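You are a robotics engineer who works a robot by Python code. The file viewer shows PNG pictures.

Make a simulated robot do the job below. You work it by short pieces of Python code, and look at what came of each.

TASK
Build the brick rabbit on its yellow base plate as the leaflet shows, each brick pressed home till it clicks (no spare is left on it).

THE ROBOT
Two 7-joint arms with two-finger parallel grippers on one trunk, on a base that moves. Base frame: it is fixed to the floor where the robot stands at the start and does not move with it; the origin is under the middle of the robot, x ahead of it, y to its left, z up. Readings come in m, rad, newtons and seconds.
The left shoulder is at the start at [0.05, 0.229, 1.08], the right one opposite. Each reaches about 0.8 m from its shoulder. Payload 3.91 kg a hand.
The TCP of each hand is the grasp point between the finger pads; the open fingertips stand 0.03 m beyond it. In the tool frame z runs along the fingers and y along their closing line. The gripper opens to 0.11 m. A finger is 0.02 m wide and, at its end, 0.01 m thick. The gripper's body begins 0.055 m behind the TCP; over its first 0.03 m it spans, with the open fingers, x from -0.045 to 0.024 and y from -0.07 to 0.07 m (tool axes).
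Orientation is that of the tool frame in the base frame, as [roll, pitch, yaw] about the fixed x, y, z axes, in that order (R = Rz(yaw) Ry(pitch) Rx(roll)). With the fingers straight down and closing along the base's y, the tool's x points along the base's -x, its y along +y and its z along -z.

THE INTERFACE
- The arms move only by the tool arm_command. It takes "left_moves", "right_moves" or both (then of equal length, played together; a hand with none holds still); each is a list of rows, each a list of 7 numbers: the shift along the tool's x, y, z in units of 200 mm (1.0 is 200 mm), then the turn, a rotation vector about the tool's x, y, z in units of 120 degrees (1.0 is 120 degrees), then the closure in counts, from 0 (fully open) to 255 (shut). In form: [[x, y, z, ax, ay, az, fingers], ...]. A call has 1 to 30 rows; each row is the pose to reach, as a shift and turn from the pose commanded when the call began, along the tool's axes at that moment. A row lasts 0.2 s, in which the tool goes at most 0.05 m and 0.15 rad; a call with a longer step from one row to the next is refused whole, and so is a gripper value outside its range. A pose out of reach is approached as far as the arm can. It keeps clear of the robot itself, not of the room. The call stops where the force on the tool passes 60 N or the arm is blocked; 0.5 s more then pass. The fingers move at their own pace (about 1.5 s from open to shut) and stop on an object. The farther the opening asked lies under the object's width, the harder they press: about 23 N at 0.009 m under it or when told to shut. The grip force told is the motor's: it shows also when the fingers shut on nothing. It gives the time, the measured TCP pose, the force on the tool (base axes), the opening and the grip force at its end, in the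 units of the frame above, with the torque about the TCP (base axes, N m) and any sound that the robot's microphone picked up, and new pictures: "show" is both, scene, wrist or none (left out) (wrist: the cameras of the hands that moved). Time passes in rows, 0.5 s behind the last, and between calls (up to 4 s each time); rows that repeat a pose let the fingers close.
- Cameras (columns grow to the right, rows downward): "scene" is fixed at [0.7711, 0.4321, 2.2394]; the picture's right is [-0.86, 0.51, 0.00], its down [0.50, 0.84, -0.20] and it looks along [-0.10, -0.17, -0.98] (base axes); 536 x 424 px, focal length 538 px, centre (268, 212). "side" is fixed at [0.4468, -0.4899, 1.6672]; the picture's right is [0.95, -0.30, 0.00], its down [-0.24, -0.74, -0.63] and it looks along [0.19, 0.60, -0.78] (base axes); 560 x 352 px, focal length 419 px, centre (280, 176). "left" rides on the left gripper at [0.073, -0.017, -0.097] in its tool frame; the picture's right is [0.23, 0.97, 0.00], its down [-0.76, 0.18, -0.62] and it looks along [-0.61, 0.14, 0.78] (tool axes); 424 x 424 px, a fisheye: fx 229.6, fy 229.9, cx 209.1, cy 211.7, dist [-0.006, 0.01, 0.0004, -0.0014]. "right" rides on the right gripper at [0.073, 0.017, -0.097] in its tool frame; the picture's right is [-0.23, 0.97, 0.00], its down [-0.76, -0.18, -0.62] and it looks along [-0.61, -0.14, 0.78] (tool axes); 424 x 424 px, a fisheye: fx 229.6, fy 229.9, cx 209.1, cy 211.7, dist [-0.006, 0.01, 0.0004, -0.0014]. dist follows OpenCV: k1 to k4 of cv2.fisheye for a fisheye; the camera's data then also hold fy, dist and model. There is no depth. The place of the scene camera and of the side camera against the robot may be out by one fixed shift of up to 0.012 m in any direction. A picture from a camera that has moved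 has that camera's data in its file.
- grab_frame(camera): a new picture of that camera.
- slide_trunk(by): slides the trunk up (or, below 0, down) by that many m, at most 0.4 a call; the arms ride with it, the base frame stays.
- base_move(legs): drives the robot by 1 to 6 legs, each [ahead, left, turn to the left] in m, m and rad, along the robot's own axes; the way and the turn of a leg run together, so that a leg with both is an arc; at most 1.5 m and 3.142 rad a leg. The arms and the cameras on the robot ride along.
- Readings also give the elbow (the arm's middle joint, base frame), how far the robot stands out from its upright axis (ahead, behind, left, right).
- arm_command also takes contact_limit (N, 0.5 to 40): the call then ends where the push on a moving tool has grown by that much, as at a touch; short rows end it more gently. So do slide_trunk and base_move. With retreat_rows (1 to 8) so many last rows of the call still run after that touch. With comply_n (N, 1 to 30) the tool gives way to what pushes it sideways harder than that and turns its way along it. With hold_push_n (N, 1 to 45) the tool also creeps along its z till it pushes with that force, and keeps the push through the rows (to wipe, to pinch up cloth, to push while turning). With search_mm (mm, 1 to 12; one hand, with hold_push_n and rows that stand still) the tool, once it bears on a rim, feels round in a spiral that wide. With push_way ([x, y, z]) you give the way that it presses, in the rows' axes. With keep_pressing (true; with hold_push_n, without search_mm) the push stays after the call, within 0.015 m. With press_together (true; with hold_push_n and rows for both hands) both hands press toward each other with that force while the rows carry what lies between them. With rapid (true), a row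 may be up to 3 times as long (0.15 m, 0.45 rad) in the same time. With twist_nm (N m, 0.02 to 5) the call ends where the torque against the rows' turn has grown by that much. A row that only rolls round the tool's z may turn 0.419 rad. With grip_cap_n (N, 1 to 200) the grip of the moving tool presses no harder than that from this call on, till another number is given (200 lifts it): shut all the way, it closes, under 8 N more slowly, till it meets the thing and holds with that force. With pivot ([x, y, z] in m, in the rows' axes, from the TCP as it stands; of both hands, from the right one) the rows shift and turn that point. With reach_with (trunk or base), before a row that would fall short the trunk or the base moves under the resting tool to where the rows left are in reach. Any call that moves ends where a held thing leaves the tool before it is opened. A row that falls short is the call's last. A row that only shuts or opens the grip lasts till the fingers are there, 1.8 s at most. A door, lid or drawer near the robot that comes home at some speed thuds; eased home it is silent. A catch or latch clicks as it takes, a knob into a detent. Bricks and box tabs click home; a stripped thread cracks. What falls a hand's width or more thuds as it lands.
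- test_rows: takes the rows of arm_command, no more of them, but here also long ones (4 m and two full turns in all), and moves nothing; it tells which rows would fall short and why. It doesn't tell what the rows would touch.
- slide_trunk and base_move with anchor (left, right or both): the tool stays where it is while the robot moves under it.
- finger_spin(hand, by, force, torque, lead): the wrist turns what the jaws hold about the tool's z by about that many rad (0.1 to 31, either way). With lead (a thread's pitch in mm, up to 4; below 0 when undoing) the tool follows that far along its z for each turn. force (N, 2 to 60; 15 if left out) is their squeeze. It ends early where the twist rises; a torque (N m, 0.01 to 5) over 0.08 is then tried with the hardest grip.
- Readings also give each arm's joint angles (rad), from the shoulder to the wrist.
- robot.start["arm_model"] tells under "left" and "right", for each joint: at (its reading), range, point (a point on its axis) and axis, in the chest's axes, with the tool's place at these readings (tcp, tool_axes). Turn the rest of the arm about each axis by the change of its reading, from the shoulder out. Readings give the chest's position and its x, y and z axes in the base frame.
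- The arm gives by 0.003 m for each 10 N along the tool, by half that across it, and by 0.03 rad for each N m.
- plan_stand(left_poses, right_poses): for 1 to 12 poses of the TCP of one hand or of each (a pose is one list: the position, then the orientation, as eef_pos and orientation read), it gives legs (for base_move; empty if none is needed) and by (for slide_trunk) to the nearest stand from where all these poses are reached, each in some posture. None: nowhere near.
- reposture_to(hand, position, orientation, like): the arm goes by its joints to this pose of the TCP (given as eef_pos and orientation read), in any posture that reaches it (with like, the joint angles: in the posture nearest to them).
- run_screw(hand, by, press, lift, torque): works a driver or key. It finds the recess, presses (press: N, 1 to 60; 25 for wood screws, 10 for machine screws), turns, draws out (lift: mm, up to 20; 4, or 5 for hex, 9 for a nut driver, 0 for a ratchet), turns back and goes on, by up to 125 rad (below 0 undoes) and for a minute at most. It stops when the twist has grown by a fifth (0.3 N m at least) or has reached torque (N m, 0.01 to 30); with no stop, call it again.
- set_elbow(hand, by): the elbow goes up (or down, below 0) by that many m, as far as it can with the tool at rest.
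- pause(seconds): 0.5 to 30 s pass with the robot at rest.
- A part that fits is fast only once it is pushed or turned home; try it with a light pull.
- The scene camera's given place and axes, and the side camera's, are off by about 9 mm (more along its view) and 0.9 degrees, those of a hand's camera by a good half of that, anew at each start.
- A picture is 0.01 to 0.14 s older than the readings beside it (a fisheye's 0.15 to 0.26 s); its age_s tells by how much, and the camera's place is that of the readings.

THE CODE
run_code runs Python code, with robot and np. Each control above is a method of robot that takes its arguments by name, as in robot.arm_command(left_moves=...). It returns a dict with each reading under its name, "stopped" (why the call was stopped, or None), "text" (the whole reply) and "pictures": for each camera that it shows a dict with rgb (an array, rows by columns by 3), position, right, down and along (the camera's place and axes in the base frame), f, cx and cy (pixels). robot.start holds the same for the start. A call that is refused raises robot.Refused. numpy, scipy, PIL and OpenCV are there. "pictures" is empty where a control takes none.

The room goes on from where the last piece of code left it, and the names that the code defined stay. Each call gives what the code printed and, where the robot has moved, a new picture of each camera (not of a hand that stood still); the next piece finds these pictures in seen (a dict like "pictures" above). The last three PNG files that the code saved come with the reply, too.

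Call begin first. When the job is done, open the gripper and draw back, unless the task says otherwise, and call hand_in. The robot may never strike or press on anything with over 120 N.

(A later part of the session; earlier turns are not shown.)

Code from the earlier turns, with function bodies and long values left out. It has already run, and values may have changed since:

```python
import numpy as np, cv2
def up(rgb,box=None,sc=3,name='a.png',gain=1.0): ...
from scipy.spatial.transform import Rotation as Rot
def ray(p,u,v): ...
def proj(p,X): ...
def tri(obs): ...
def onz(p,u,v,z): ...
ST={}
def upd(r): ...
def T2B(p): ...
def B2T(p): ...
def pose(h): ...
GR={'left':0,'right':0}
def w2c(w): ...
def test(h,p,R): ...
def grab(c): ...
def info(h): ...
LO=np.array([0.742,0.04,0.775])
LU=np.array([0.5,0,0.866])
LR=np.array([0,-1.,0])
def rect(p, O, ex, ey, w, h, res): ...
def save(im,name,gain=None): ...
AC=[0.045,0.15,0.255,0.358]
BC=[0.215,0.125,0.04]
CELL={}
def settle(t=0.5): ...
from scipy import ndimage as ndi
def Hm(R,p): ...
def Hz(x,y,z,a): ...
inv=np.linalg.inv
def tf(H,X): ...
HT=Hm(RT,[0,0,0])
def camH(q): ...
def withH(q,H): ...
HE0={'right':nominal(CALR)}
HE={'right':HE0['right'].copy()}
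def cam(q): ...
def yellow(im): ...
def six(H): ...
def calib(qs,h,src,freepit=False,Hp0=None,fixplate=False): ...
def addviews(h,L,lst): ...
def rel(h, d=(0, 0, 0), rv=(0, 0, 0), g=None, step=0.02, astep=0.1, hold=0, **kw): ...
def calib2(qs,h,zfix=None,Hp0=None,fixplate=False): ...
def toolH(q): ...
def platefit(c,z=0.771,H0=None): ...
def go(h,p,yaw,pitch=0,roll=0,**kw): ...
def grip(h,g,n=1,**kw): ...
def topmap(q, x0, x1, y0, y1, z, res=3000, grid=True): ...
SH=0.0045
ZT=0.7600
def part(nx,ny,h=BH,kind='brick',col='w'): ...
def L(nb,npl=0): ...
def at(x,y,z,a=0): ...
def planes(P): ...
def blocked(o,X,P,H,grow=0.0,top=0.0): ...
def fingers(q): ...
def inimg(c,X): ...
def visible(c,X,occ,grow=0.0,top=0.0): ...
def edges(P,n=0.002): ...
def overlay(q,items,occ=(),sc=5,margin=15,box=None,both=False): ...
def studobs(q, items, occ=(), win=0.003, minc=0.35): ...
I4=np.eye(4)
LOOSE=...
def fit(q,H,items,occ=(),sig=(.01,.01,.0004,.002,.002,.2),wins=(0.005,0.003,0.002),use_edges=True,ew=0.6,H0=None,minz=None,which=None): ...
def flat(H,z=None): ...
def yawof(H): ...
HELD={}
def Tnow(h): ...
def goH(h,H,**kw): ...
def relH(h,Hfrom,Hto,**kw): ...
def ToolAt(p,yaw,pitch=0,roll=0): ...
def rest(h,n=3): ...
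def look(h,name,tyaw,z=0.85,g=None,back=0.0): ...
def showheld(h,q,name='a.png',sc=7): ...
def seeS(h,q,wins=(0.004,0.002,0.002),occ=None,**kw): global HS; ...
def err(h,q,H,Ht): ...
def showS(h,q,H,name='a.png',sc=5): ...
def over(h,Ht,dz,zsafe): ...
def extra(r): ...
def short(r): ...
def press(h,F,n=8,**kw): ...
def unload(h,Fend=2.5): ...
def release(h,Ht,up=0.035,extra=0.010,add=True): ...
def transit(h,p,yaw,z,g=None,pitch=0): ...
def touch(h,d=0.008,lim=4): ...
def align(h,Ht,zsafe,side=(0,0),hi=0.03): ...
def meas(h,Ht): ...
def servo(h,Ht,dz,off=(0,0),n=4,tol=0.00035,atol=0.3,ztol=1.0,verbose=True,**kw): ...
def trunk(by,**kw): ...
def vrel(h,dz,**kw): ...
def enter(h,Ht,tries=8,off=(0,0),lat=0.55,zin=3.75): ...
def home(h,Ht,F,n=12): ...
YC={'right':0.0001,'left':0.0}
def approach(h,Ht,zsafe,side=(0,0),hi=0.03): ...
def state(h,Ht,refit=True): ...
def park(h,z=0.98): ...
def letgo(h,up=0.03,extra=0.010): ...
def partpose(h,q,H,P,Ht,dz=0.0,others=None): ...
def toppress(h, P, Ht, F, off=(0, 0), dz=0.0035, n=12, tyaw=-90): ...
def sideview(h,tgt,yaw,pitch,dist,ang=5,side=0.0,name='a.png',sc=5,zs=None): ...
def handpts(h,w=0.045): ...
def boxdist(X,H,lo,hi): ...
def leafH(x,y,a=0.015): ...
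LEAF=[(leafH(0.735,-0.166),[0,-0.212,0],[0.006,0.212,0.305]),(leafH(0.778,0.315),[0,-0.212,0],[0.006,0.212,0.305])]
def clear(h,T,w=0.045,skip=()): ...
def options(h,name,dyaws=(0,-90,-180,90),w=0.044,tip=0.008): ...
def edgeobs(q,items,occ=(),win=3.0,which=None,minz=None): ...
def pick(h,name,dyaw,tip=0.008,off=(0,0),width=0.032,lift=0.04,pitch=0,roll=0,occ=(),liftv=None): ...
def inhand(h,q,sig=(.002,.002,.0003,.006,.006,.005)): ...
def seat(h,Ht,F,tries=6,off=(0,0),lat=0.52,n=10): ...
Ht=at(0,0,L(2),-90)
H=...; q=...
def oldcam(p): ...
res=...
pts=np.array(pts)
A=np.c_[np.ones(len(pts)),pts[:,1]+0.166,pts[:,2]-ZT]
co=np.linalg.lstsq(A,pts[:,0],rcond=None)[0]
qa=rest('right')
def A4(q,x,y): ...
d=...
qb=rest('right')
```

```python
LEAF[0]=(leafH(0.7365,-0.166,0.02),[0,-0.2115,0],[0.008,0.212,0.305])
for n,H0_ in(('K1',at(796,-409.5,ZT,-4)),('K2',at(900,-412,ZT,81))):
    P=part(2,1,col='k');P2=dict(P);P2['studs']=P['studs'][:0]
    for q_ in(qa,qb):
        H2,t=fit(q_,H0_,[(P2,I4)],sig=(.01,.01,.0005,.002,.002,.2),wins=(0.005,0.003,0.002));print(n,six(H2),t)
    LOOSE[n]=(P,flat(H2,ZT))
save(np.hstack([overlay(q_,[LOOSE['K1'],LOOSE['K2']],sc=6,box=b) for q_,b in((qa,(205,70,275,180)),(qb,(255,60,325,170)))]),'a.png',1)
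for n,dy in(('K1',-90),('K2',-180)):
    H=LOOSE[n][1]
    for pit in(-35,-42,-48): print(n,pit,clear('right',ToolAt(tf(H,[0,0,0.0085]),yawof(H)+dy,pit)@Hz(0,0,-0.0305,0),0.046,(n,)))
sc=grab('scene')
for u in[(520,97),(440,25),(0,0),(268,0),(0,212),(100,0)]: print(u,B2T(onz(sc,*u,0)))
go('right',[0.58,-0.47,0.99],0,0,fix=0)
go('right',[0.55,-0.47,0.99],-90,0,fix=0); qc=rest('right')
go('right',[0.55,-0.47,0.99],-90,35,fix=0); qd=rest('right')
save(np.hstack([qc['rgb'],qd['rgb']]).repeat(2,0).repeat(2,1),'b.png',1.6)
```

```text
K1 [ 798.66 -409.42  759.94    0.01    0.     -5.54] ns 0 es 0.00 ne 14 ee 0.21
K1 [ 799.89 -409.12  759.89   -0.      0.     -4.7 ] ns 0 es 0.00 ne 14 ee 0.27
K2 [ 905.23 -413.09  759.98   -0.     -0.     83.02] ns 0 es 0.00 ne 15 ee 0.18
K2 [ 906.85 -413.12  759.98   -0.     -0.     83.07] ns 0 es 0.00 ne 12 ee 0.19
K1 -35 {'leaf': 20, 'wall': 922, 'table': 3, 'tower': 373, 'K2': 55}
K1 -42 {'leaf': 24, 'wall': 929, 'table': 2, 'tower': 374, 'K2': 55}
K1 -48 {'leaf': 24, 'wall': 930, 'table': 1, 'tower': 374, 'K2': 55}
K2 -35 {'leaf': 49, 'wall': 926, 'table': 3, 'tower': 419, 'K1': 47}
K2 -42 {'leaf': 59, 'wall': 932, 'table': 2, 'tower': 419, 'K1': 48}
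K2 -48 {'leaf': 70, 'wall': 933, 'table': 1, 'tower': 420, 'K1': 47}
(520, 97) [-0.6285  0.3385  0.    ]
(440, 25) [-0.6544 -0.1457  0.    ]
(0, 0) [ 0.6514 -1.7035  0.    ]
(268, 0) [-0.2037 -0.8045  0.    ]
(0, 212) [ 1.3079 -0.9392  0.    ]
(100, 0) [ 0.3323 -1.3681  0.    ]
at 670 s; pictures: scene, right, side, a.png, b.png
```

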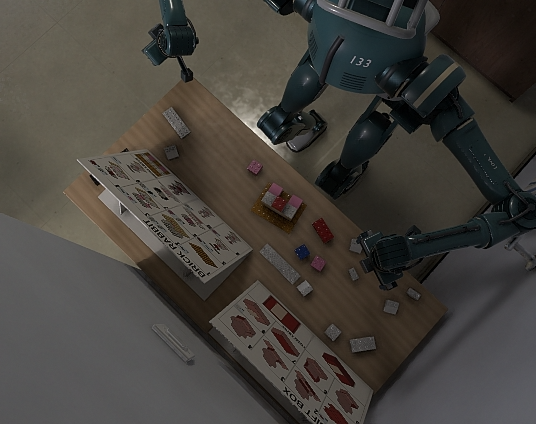

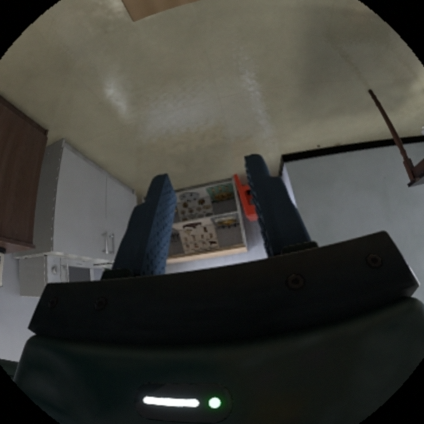

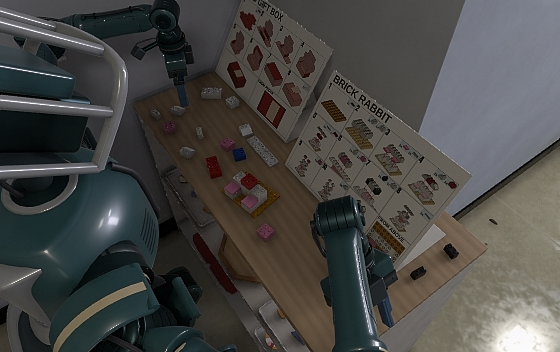

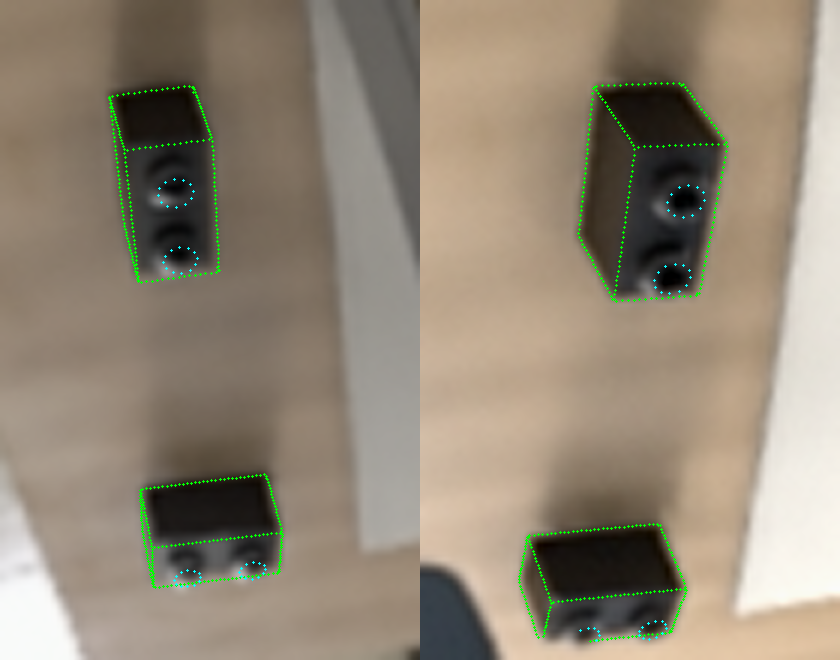

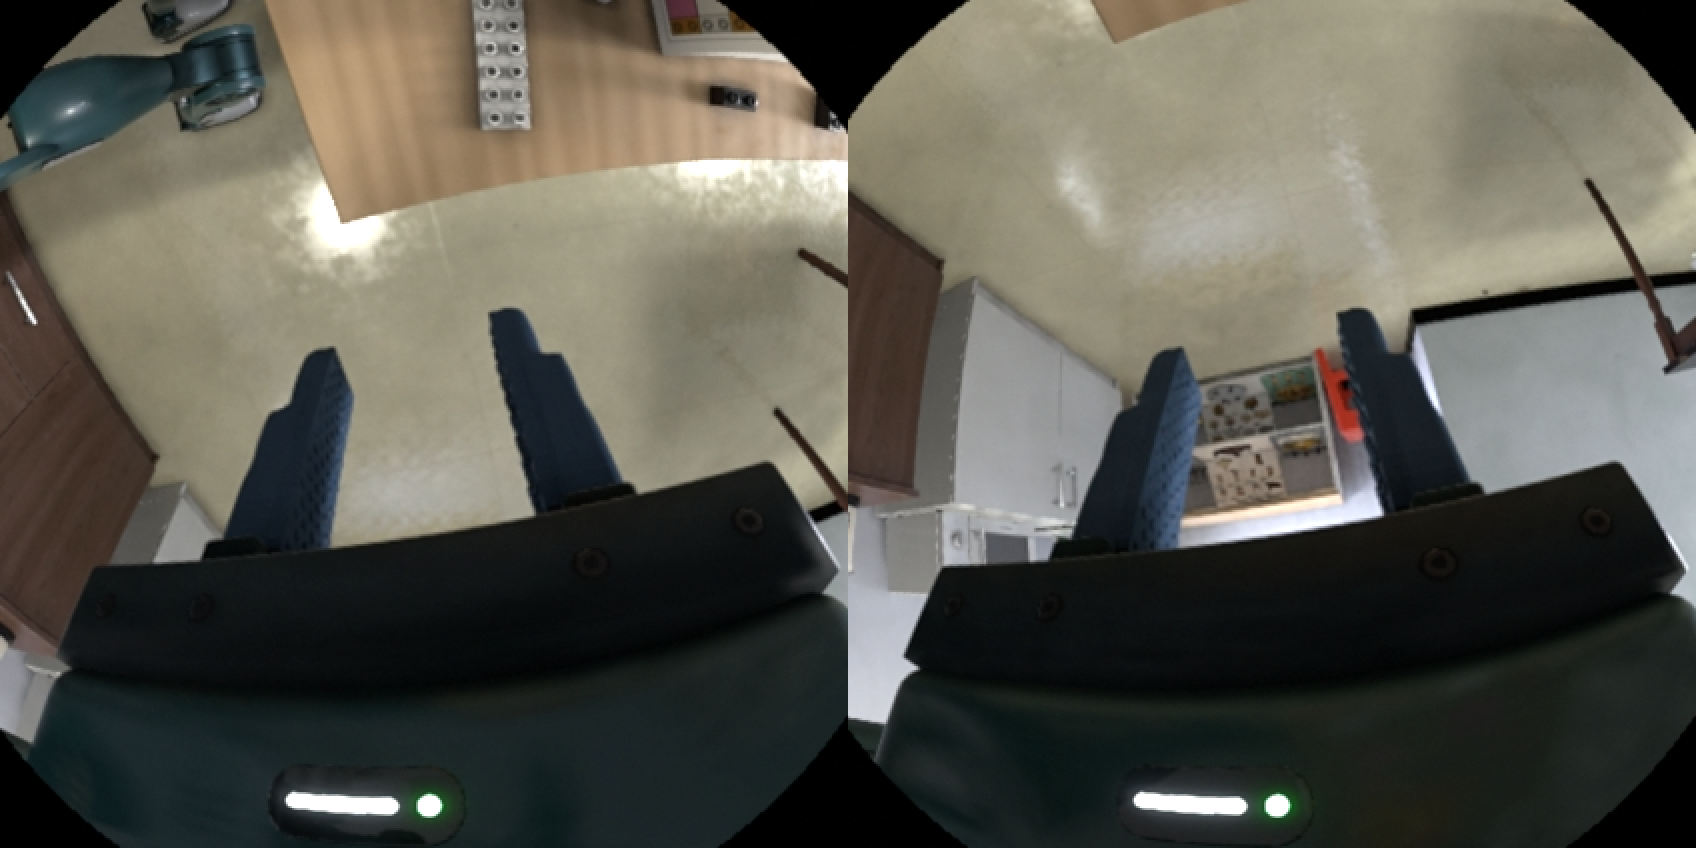

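```python
go('right',[0.56,-0.42,0.99],-120,0,fix=0)
BASE0=list(ST['robot x, y, heading']); print(BASE0,B2T(ST['chest position']))
r=upd(robot.base_move(legs=[[0.02,-0.51,0],[0,0,0.6]])); print(r['stopped'],ST['robot x, y, heading'],B2T(ST['chest position']),ST['stands out']); info('right'); info('left')
def testH(h,H):
    Hb=HT@H;return test(h,Hb[:3,3],Hb[:3,:3])
for n,dy in(('K1',-90),('K2',-180)):
    H=LOOSE[n][1];T=ToolAt(tf(H,[0,0,0.0085]),yawof(H)+dy,-42)@Hz(0,0,-0.0305,0)
    print(n,testH('right',T),'|',testH('right',T@Hz(0,0,-0.06,0)))
```

```text
[0.2022, -0.0469, 0.272] [ 0.1826 -0.1041  1.1029]
None [0.3609, -0.5272, 0.878] [ 0.2027 -0.6059  1.104 ] [0.455, 0.295, 0.593, 0.582]
right T [ 0.691  -0.6494  0.9912] z [-0.0018  0.0019 -1.    ] y [ 0.9962  0.0871 -0.0016] F [-0.1, -0.7, 0.4] w 0.0453 gf 0.0 elb [ 0.6256 -0.9418  1.1497] q [2.023, 1.244, -1.826, 2.061, -1.361, 1.658, -0.25]
left T [ 0.2933 -0.0642  0.9684] z [-0.0003 -0.0028 -1.    ] y [-0.2596  0.9657 -0.0026] F [0.6, -0.1, 0.0] w 0.1102 gf 0.0 elb [-0.0014 -0.0993  1.1073] q [1.616, 1.405, -1.442, 1.946, 1.646, -1.731, 0.206]
K1 every row is in reach | every row is in reach
K2 every row is in reach | every row is in reach
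at 679 s; pictures: scene, right, left, side
```

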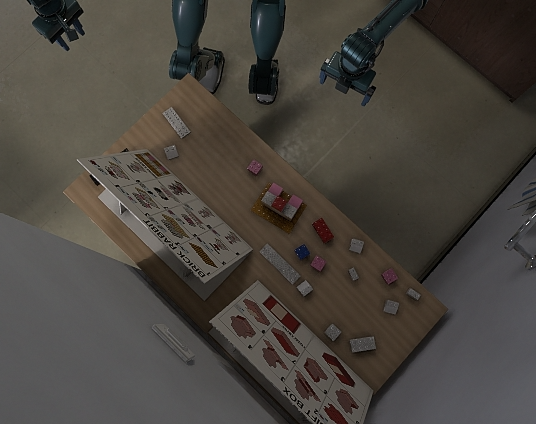

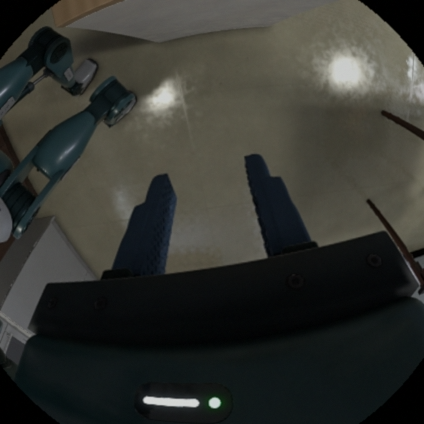

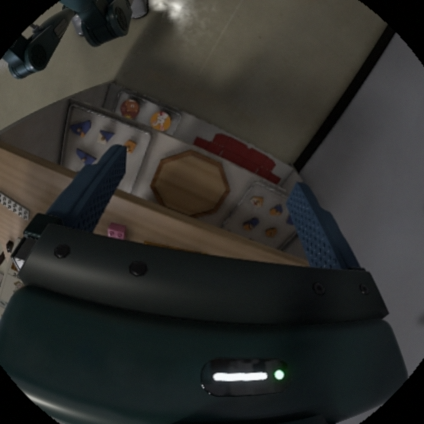

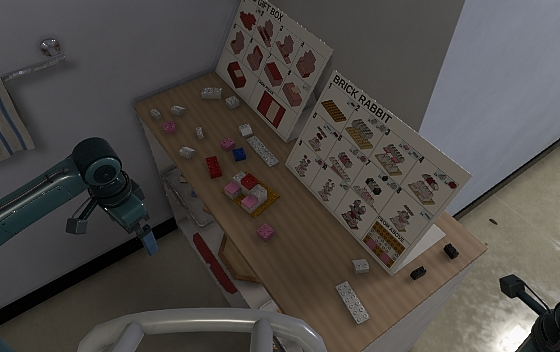

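```python
_studobs=studobs
def studobs(q,items,occ=(),win=0.003,minc=0.35):
    return [o for o in _studobs(q,items,occ,win,minc) if items[o[0]][0].get('col')!='k']
def Tlean(H,dy,pit=-42,tip=0.009): return ToolAt(tf(H,[0,0,tip]),yawof(H)+dy,pit)@Hz(0,0,-0.0305,0)
T=Tlean(LOOSE['K1'][1],-90)
goH('right',Hz(-0.03,-0.06,0.06,0)@T@Hz(0,0,-0.06,0),fix=0,g=w2c(0.046))
goH('right',T@Hz(0,0,-0.05,0),fix=0,step=0.02); q=rest('right'); info('right')
P,H=LOOSE['K1'];H2,t=fit(q,H,[(P,I4)],sig=(.01,.01,.0005,.002,.002,.2));print(six(H2),t);LOOSE['K1']=(P,flat(H2,ZT))
save(overlay(q,[LOOSE['K1']],sc=7,both=True,margin=25),'a.png',1)
```

```text
right T [ 0.7957 -0.4633  0.8282] z [ 0.0527  0.6685 -0.7418] y [ 0.9971 -0.0765  0.0019] F [-0.4, 0.7, -0.1] w 0.0453 gf 0.0 elb [ 0.6716 -0.8497  1.0734] q [1.452, 0.932, -1.824, 1.531, -1.278, 0.531, -0.513]
[ 798.79 -408.97  759.76    0.      0.     -5.69] ns 0 es 0.00 ne 15 ee 0.32
at 683 s; pictures: scene, right, side, a.png
```

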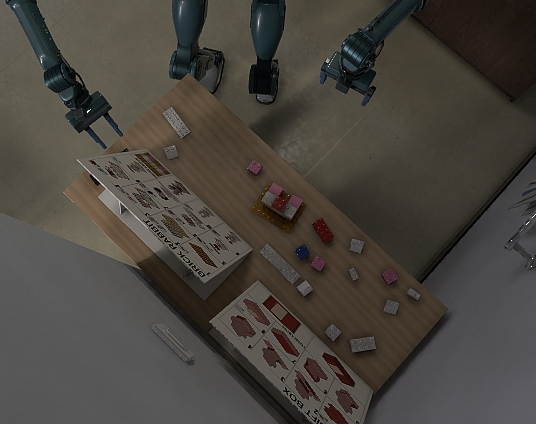

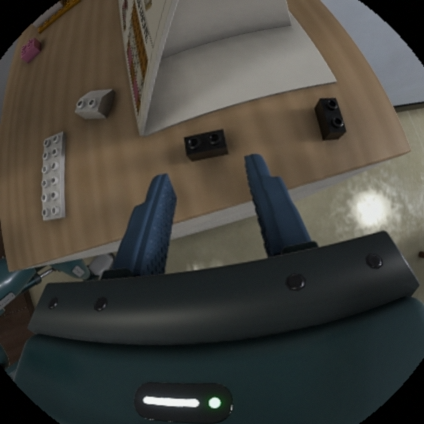

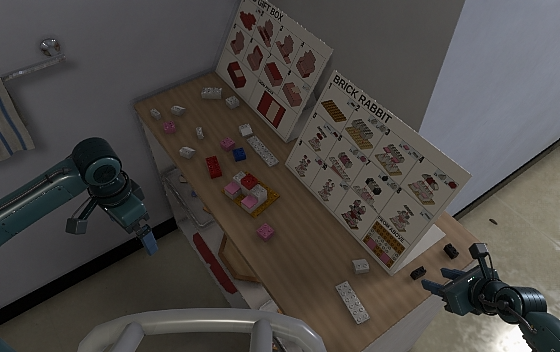

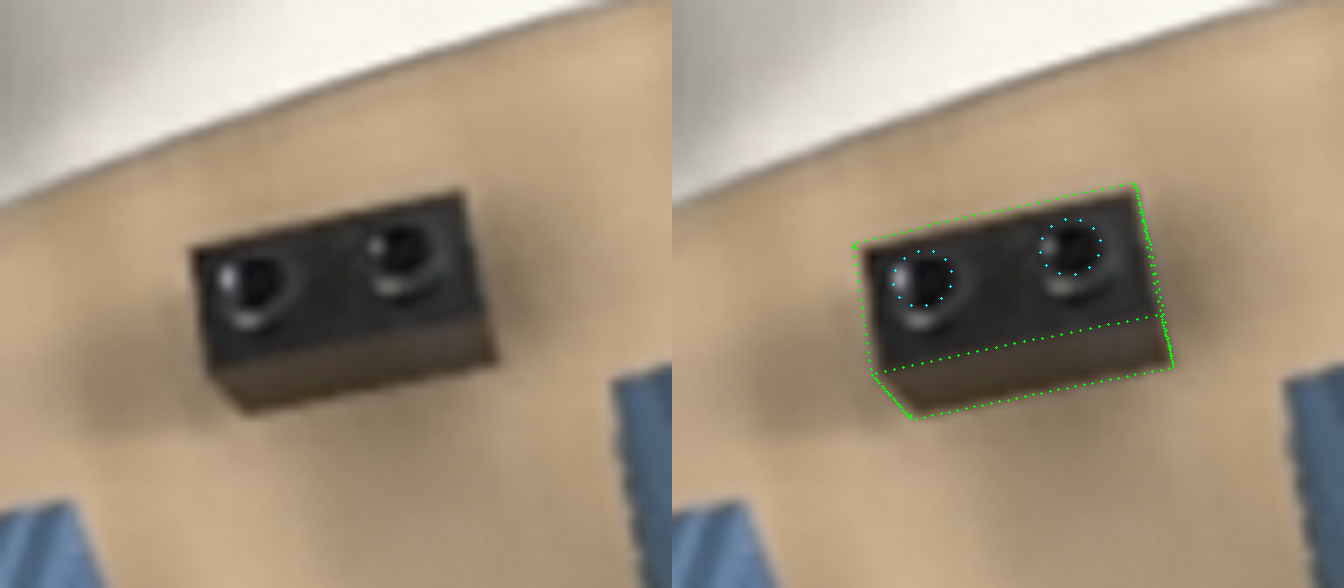

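```python
def leanpick(name,dy,q,width):
    h='right';P,H=LOOSE[name]
    T=Hz(0,0.003,0,0)@Tlean(H,dy,tip=0.0095)
    r=relH(h,toolH(q),T,step=0.005,contact_limit=3)
    if r['stopped']: info(h);return False
    grip(h,w2c(width-0.012));grip(h,GR[h],2);info(h)
    if abs(ST[h+'_grip_width']-width)>0.004: return False
    q3=rest(h);G=inv(toolH(q3))@H;G[1,3]=0;HELD[h]=dict(name=name,P=P,G=G,G0=G)
    p,R=pose(h);rel(h,R.T@T2B([0,-0.015,0.035]),step=0.01);rel(h,R.T@T2B([0,-0.03,0.02]),step=0.02)
    return True
def setdown(h,Hd,extra=0.012,back=0.05):
    d=HELD[h];T=Hd@inv(d['G'])
    goH(h,Hz(0,0,0.05,0)@T,fix=0);goH(h,Hz(0,0,0.008,0)@T,step=0.015)
    r=vrel(h,-0.012,step=0.001,contact_limit=2.5);settle();info(h)
    w=ST[h+'_grip_width'];grip(h,w2c(w+extra));grip(h,GR[h],1);HELD.pop(h)
    vrel(h,back,step=0.01);q=rest(h)
    H2,t=fit(q,Hd,[(d['P'],I4)],sig=(.01,.01,.0005,.002,.002,.2));print(six(H2),t);LOOSE[d['name']]=(d['P'],flat(H2,ZT));return q
if leanpick('K1',-90,q,0.032):
    T=Tnow('right');goH('right',Hz(-0.17,0,0.01,0)@T,fix=0)
    q=setdown('right',at(570,-255,ZT,5))
    save(overlay(q,[LOOSE['K1']],sc=7,both=True,margin=25),'a.png',1)
```

```text
right T [ 0.7958 -0.4253  0.7935] z [ 0.0724  0.6667 -0.7418] y [ 0.9945 -0.105   0.0027] F [-0.5, 0.4, -0.1] w 0.031 gf 23.0 elb [ 0.675  -0.8066  1.0556] q [1.386, 0.787, -1.838, 1.4, -1.309, 0.456, -0.461]
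STOPPED right stopped in row 11 (right hand): the force on the tool changed by as much as was asked; the commanded pose now lies on the row's line, as far along as the tool got
right T [ 0.572  -0.2721  0.7936] z [-0.0494  0.6673 -0.7431] y [0.9965 0.0833 0.0086] F [0.3, 0.2, 1.1] w 0.031 gf 22.5 elb [ 0.663  -0.6638  1.0476] q [1.405, 0.33, -1.901, 1.597, -2.147, 0.517, 0.555]
[ 571.12 -256.94  759.87    0.     -0.      4.07] ns 0 es 0.00 ne 12 ee 0.21
at 700 s; pictures: scene, right, side, a.png
```

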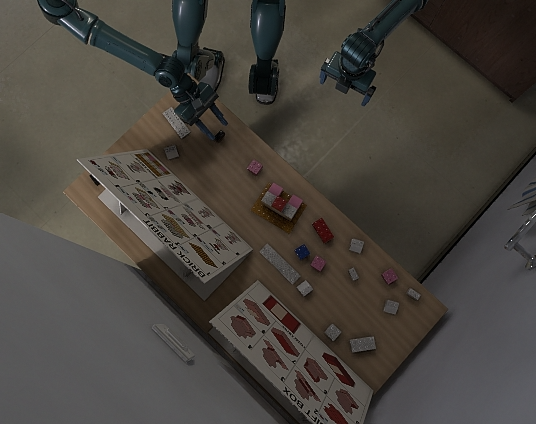

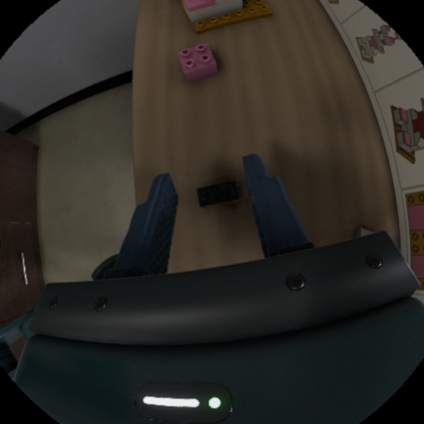

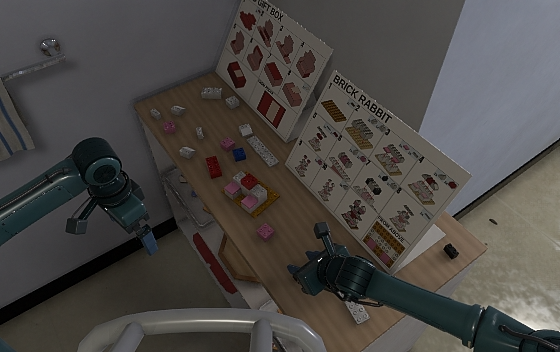

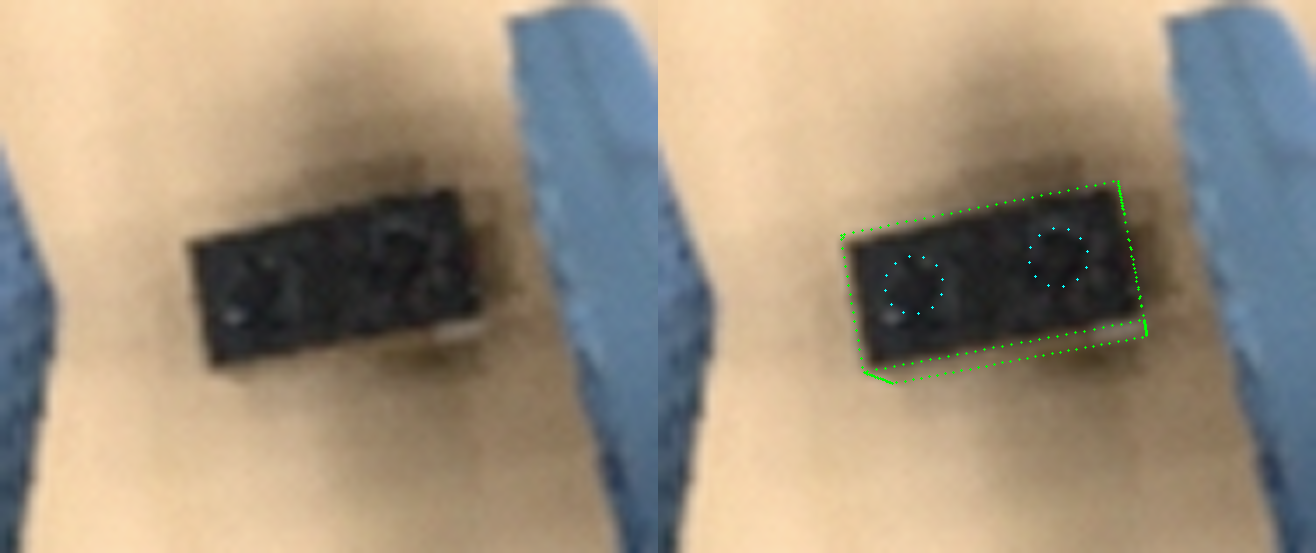

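```python
T=Tnow('right');goH('right',Hz(0.02,-0.24,0.03,0)@T,fix=0)
T=Tlean(LOOSE['K2'][1],-180)
goH('right',Hz(0,-0.03,0.03,0)@T@Hz(0,0,-0.06,0),fix=0,g=w2c(0.034))
goH('right',T@Hz(0,0,-0.05,0),fix=0,step=0.02); q=rest('right'); info('right')
P,H=LOOSE['K2'];H2,t=fit(q,H,[(P,I4)],sig=(.01,.01,.0005,.002,.002,.2));print(six(H2),t);LOOSE['K2']=(P,flat(H2,ZT))
save(overlay(q,[LOOSE['K2']],sc=7,both=True,margin=25),'a.png',1)
```

```text
right T [ 0.8996 -0.4662  0.8285] z [ 0.086   0.6621 -0.7445] y [ 0.9924 -0.1226  0.0057] F [-0.6, -0.1, 0.1] w 0.0338 gf 0.2 elb [ 0.6792 -0.794   1.0657] q [1.436, 0.75, -1.806, 1.002, -0.859, 0.7, -0.967]
[ 906.11 -412.42  759.79    0.02   -0.     82.57] ns 0 es 0.00 ne 15 ee 0.51
at 706 s; pictures: scene, right, side, a.png
```

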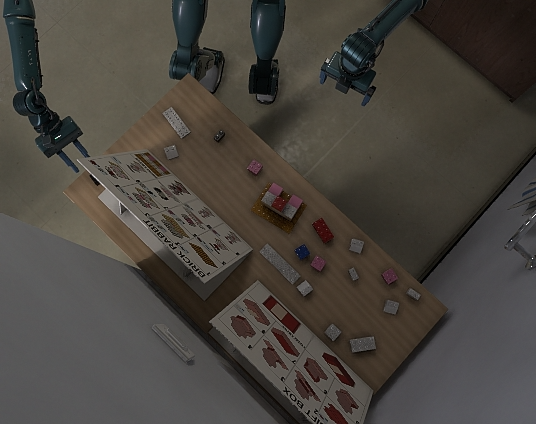

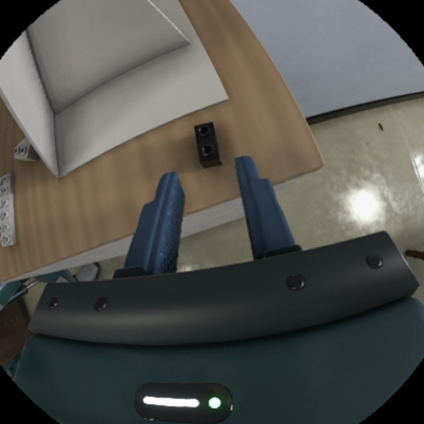

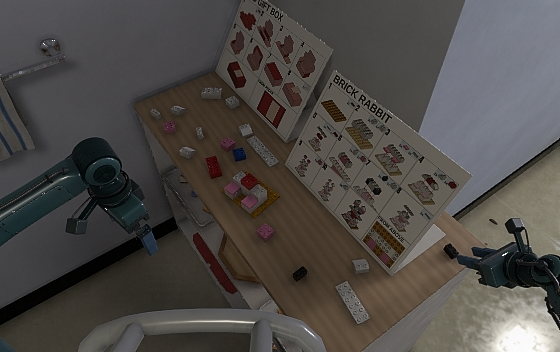

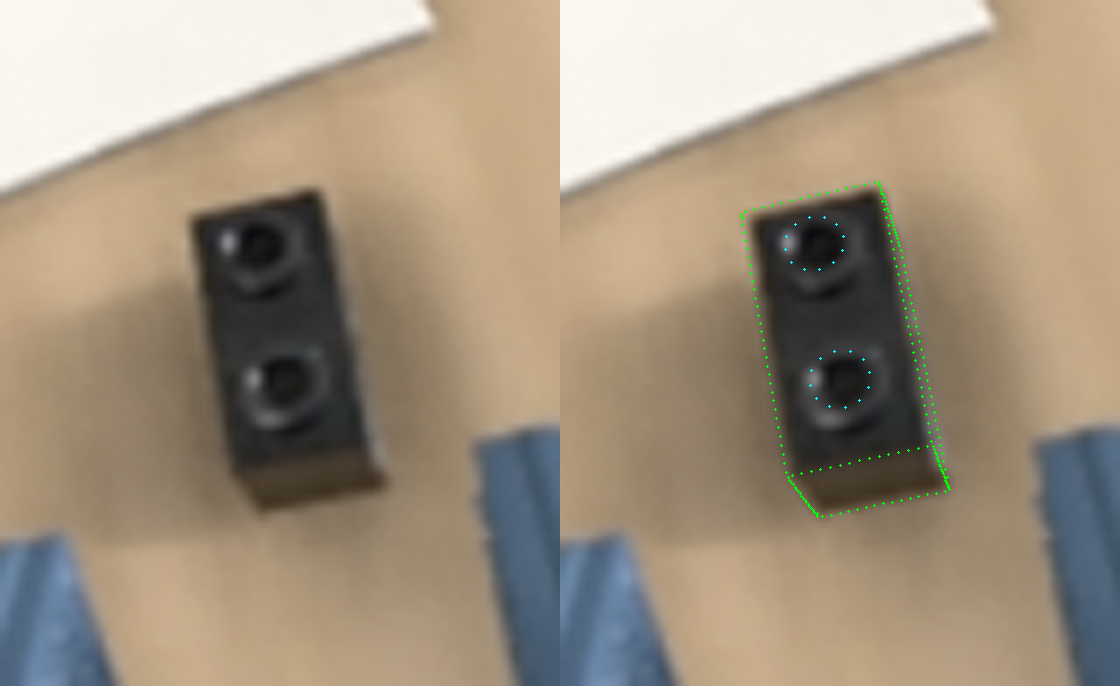

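```python
if leanpick('K2',-180,q,0.016):
    T=Tnow('right');goH('right',Hz(-0.02,-0.03,0.01,0)@T,fix=0)
    T=Tnow('right');goH('right',Hz(-0.26,0,0.0,0)@T,fix=0)
    q=setdown('right',at(555,-345,ZT,88),extra=0.016)
    save(overlay(q,[LOOSE['K2']],sc=7,both=True,margin=25),'a.png',1)
options('right','Sr',(90,-90),w=0.042,tip=0.003)
```

```text
right T [ 0.9051 -0.4291  0.7922] z [ 0.0916  0.6613 -0.7445] y [ 0.9913 -0.1318  0.0049] F [0.1, 0.4, -0.4] w 0.0148 gf 23.3 elb [ 0.6758 -0.7416  1.035 ] q [1.339, 0.576, -1.751, 0.763, -0.82, 0.71, -1.051]
STOPPED right stopped in row 9 (right hand): the force on the tool changed by as much as was asked; the commanded pose now lies on the row's line, as far along as the tool got
right T [ 0.5543 -0.3613  0.7924] z [ 0.0229  0.6702 -0.7418] y [ 0.9995 -0.0329  0.0012] F [-0.2, -1.0, 0.4] w 0.0148 gf 23.5 elb [ 0.673  -0.7419  1.0341] q [1.34, 0.574, -1.892, 1.972, -2.539, 0.686, 0.916]
[ 555.13 -344.07  759.84    0.02   -0.     88.73] ns 0 es 0.00 ne 13 ee 0.39
Sr 90 63 {'leaf': 5, 'wall': 767, 'table': 3, 'tower': 214, 'PL26': 24}
Sr -90 -117 {'leaf': 6, 'wall': 752, 'table': 3, 'tower': 223, 'PL26': 24}
at 725 s; pictures: scene, right, side, a.png
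```

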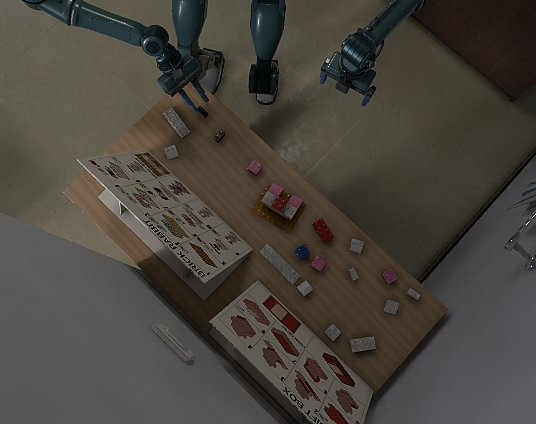

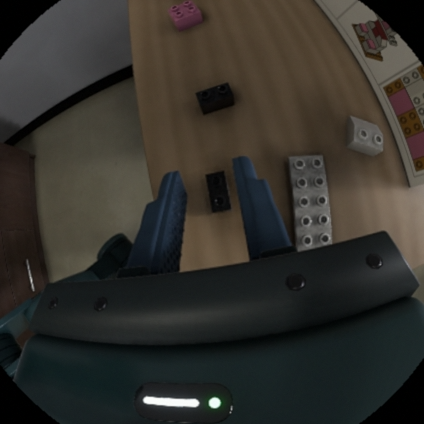

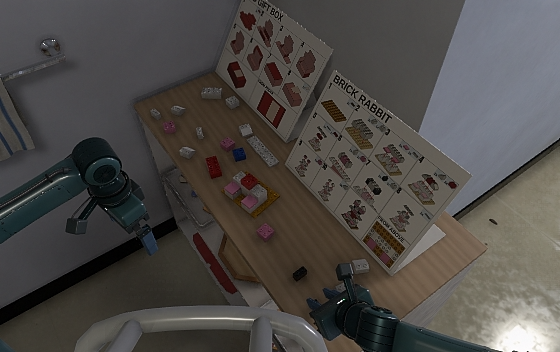

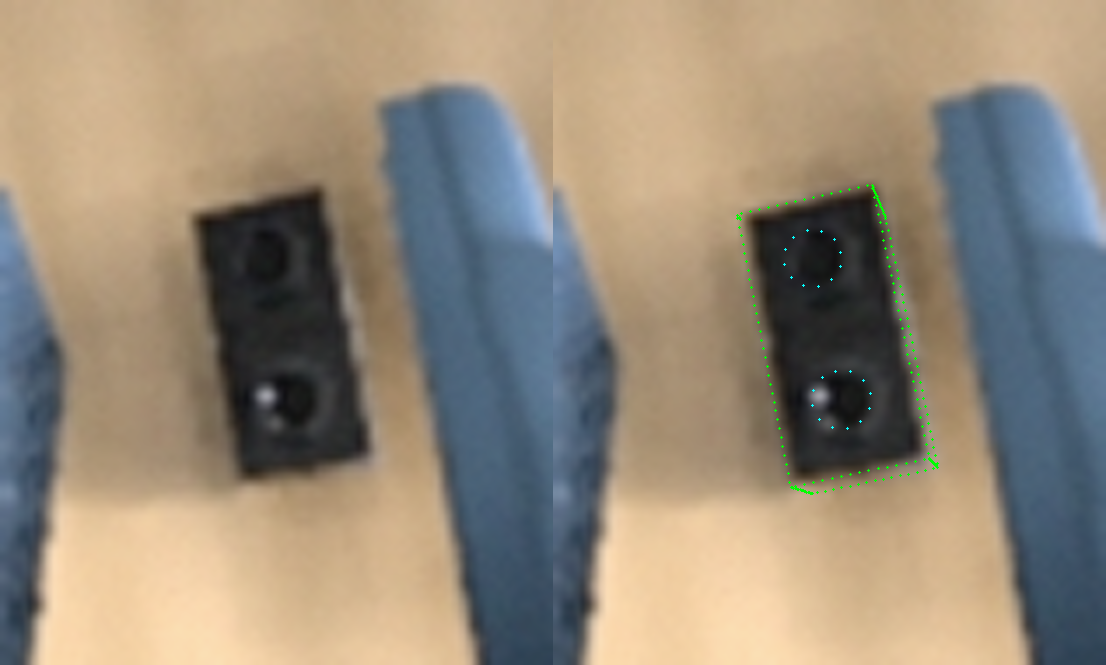

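```python
H=LOOSE['Sr'][1]
for pit in(-25,-35): print(pit,clear('right',Tlean(H,-90,pit,0.008),0.042,('Sr',)),clear('right',Tlean(H,-90,pit,0.008)@Hz(0,0,-0.045,0),0.042,('Sr',)))
T=Tlean(H,-90,-35,0.008)
goH('right',Hz(-0.02,0,0.03,0)@T@Hz(0,0,-0.045,0),fix=0,g=w2c(0.042))
goH('right',T@Hz(0,0,-0.045,0),fix=0,step=0.02); q=rest('right'); info('right')
P,H=LOOSE['Sr'];H2,t=fit(q,H,[(P,I4)],sig=(.01,.01,.0005,.002,.002,.2));print(six(H2),t);LOOSE['Sr']=(P,flat(H2,ZT))
save(overlay(q,[LOOSE['Sr']],sc=6,both=True,margin=30),'a.png',1)
```

```text
-25 {'leaf': 11, 'wall': 804, 'table': 4, 'tower': 252, 'PL26': 17} {'leaf': 39, 'wall': 821, 'table': 45, 'tower': 270, 'PL26': 35}
-35 {'leaf': 13, 'wall': 827, 'table': 3, 'tower': 253, 'PL26': 13} {'leaf': 41, 'wall': 850, 'table': 40, 'tower': 276, 'PL26': 30}
right T [ 0.6827 -0.3571  0.8284] z [ 0.261   0.51   -0.8196] y [ 0.8942 -0.4477  0.0062] F [0.1, -0.3, -0.3] w 0.0416 gf 0.0 elb [ 0.6814 -0.7353  1.0749] q [1.504, 0.569, -1.852, 1.747, -2.206, 0.853, 0.965]
[ 701.23 -318.88  760.      0.04    0.01  -25.56] ns 2 es 0.25 ne 22 ee 0.17
at 727 s; pictures: scene, right, side, a.png
```

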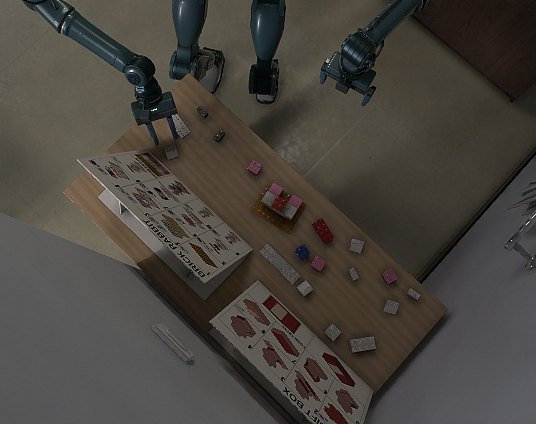

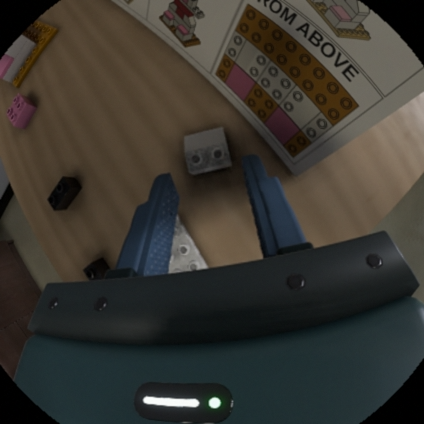

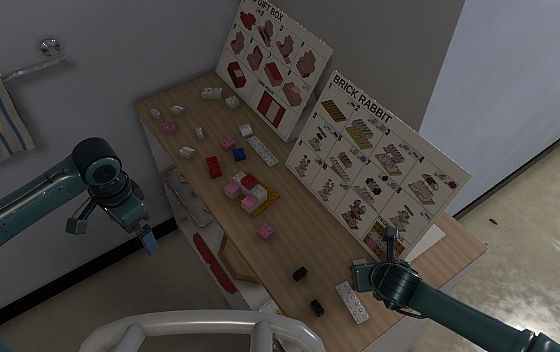

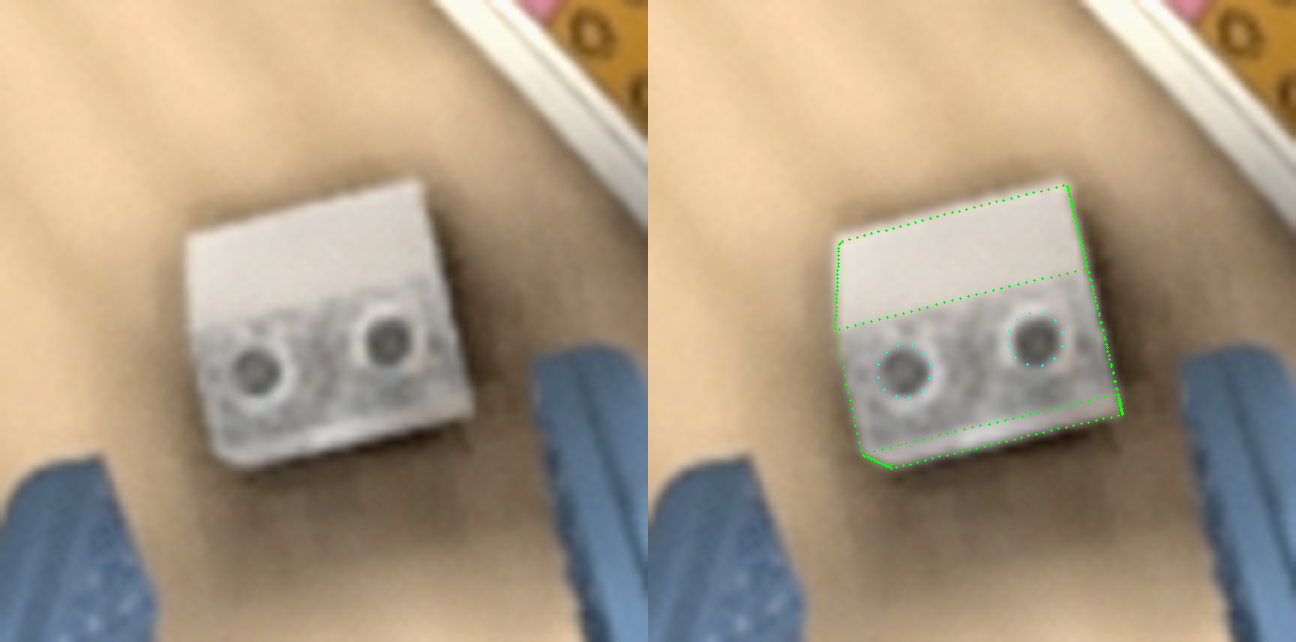

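```python
h='right';P,H=LOOSE['Sr'];T=Tlean(H,-90,-35,0.008)
r=relH(h,toolH(q),T,step=0.005,contact_limit=3)
if not r['stopped']:
    grip(h,w2c(0.02));grip(h,GR[h],2);info(h)
    q3=rest(h);G=inv(toolH(q3))@H;G[1,3]=0;HELD[h]=dict(name='Sr',P=P,G=G,G0=G)
    p,R=pose(h);rel(h,R.T@T2B([-0.015,0,0.04]),step=0.01)
    q=setdown(h,at(650,-215,ZT,-5))
    save(overlay(q,[LOOSE['Sr']],sc=6,both=True,margin=30),'a.png',1)
    go('right',[0.62,-0.40,0.95],-90,-10,fix=0)
    go('right',[0.67,-0.62,1.0],-60,0,fix=0); info('right'); info('left')
```

```text
right T [ 0.6935 -0.3357  0.7922] z [ 0.247   0.5205 -0.8173] y [ 0.9027 -0.4303 -0.0013] F [0.1, 0.6, -0.3] w 0.0307 gf 23.0 elb [ 0.6785 -0.7133  1.0543] q [1.428, 0.492, -1.857, 1.585, -2.21, 0.764, 0.901]
STOPPED right stopped in row 10 (right hand): the force on the tool changed by as much as was asked; the commanded pose now lies on the row's line, as far along as the tool got
right T [ 0.6468 -0.2335  0.7926] z [ 0.0487  0.5749 -0.8168] y [ 0.9965 -0.0839  0.0003] F [-0.3, -0.4, 0.2] w 0.0307 gf 23.1 elb [ 0.6468 -0.6296  1.0445] q [1.403, 0.197, -1.822, 1.227, -1.803, 0.651, 0.279]
[ 648.91 -216.38  760.06    0.02    0.01   -4.39] ns 2 es 0.22 ne 21 ee 0.13
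right T [ 0.6686 -0.6224  1.0022] z [ 0.0014 -0.0015 -1.    ] y [0.8617 0.5074 0.0004] F [-0.7, -0.5, 0.2] w 0.0429 gf 0.0 elb [ 0.6398 -0.9179  1.1506] q [1.977, 1.161, -1.717, 2.082, -1.319, 1.691, -0.572]
left T [ 0.293  -0.0639  0.9683] z [ 0.0004 -0.0015 -1.    ] y [-0.2606  0.9655 -0.0016] F [0.1, -0.6, 0.4] w 0.1102 gf 0.1 elb [-0.0037 -0.0996  1.1048] q [1.651, 1.401, -1.459, 1.941, 1.658, -1.745, 0.206]
at 745 s; pictures: scene, right, side, a.png
```

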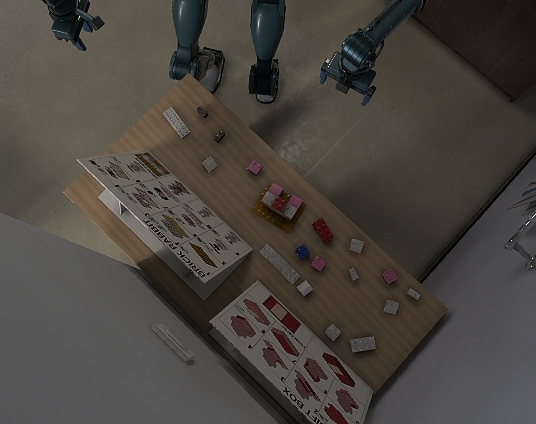

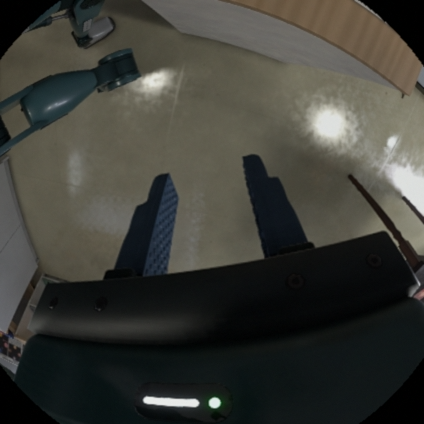

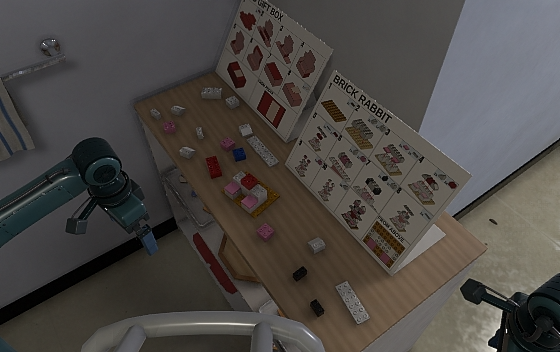

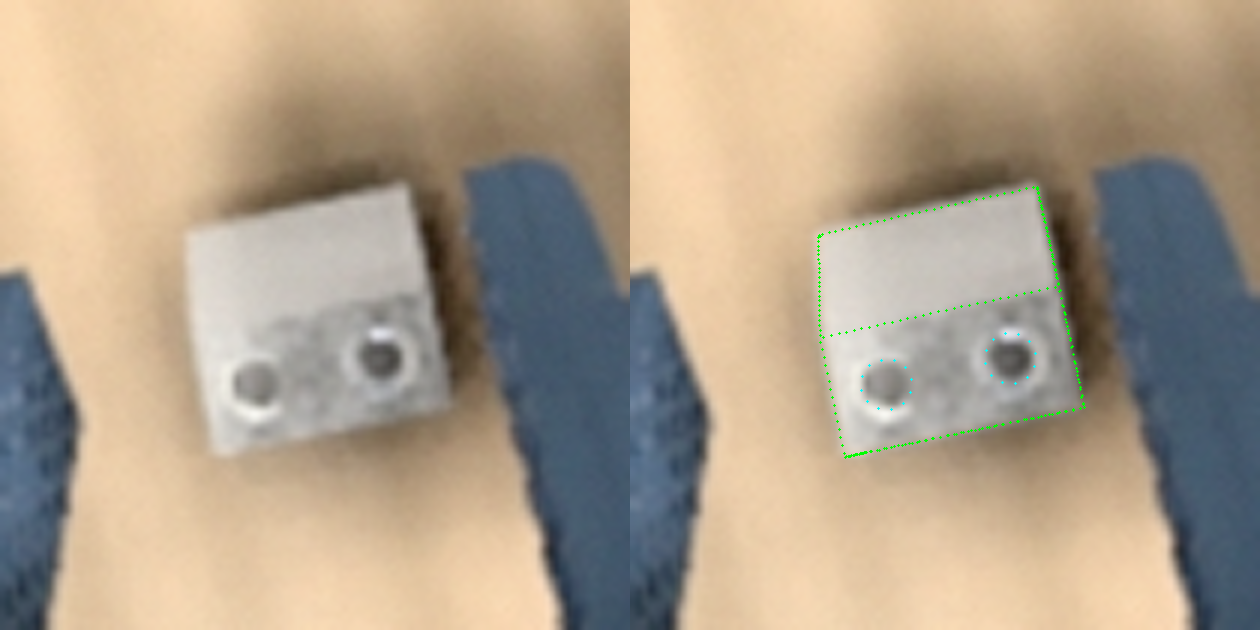

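```python
r=upd(robot.base_move(legs=[[0,0,0.274-ST['robot x, y, heading'][2]]])); print(r['stopped'],ST['robot x, y, heading'],B2T(ST['chest position']))
for frac in(0.85,1.0):
    dT=np.array([0.192,-0.108,0])-B2T(ST['chest position']);dT[2]=0
    dR=Rot.from_euler('z',-ST['robot x, y, heading'][2]).as_matrix()@T2B(dT)*frac
    r=upd(robot.base_move(legs=[[float(dR[0]),float(dR[1]),0]])); print(r['stopped'],ST['robot x, y, heading'],B2T(ST['chest position']))
info('right');info('left')
```

```text
None [0.3583, -0.5315, 0.285] [ 0.2013 -0.6055  1.097 ]
None [0.2384, -0.1146, 0.277] [ 0.1953 -0.1767  1.0976]
None [0.2186, -0.0558, 0.277] [ 0.1932 -0.1081  1.0969]
right T [ 0.5698 -0.3873  1.0016] z [ 0.0004 -0.003  -1.    ] y [ 0.9972 -0.0747  0.0006] F [-0.3, 0.0, -0.1] w 0.0429 gf 0.1 elb [ 0.3794 -0.6108  1.1512] q [1.977, 1.157, -1.717, 2.082, -1.319, 1.691, -0.569]
left T [0.574  0.2867 0.968 ] z [-0.0015 -0.0043 -1.    ] y [ 0.334   0.9425 -0.0046] F [0.0, 0.1, 0.5] w 0.1102 gf 0.0 elb [0.3142 0.4217 1.1061] q [1.651, 1.401, -1.459, 1.941, 1.656, -1.745, 0.206]
at 753 s; pictures: scene, right, left, side
```

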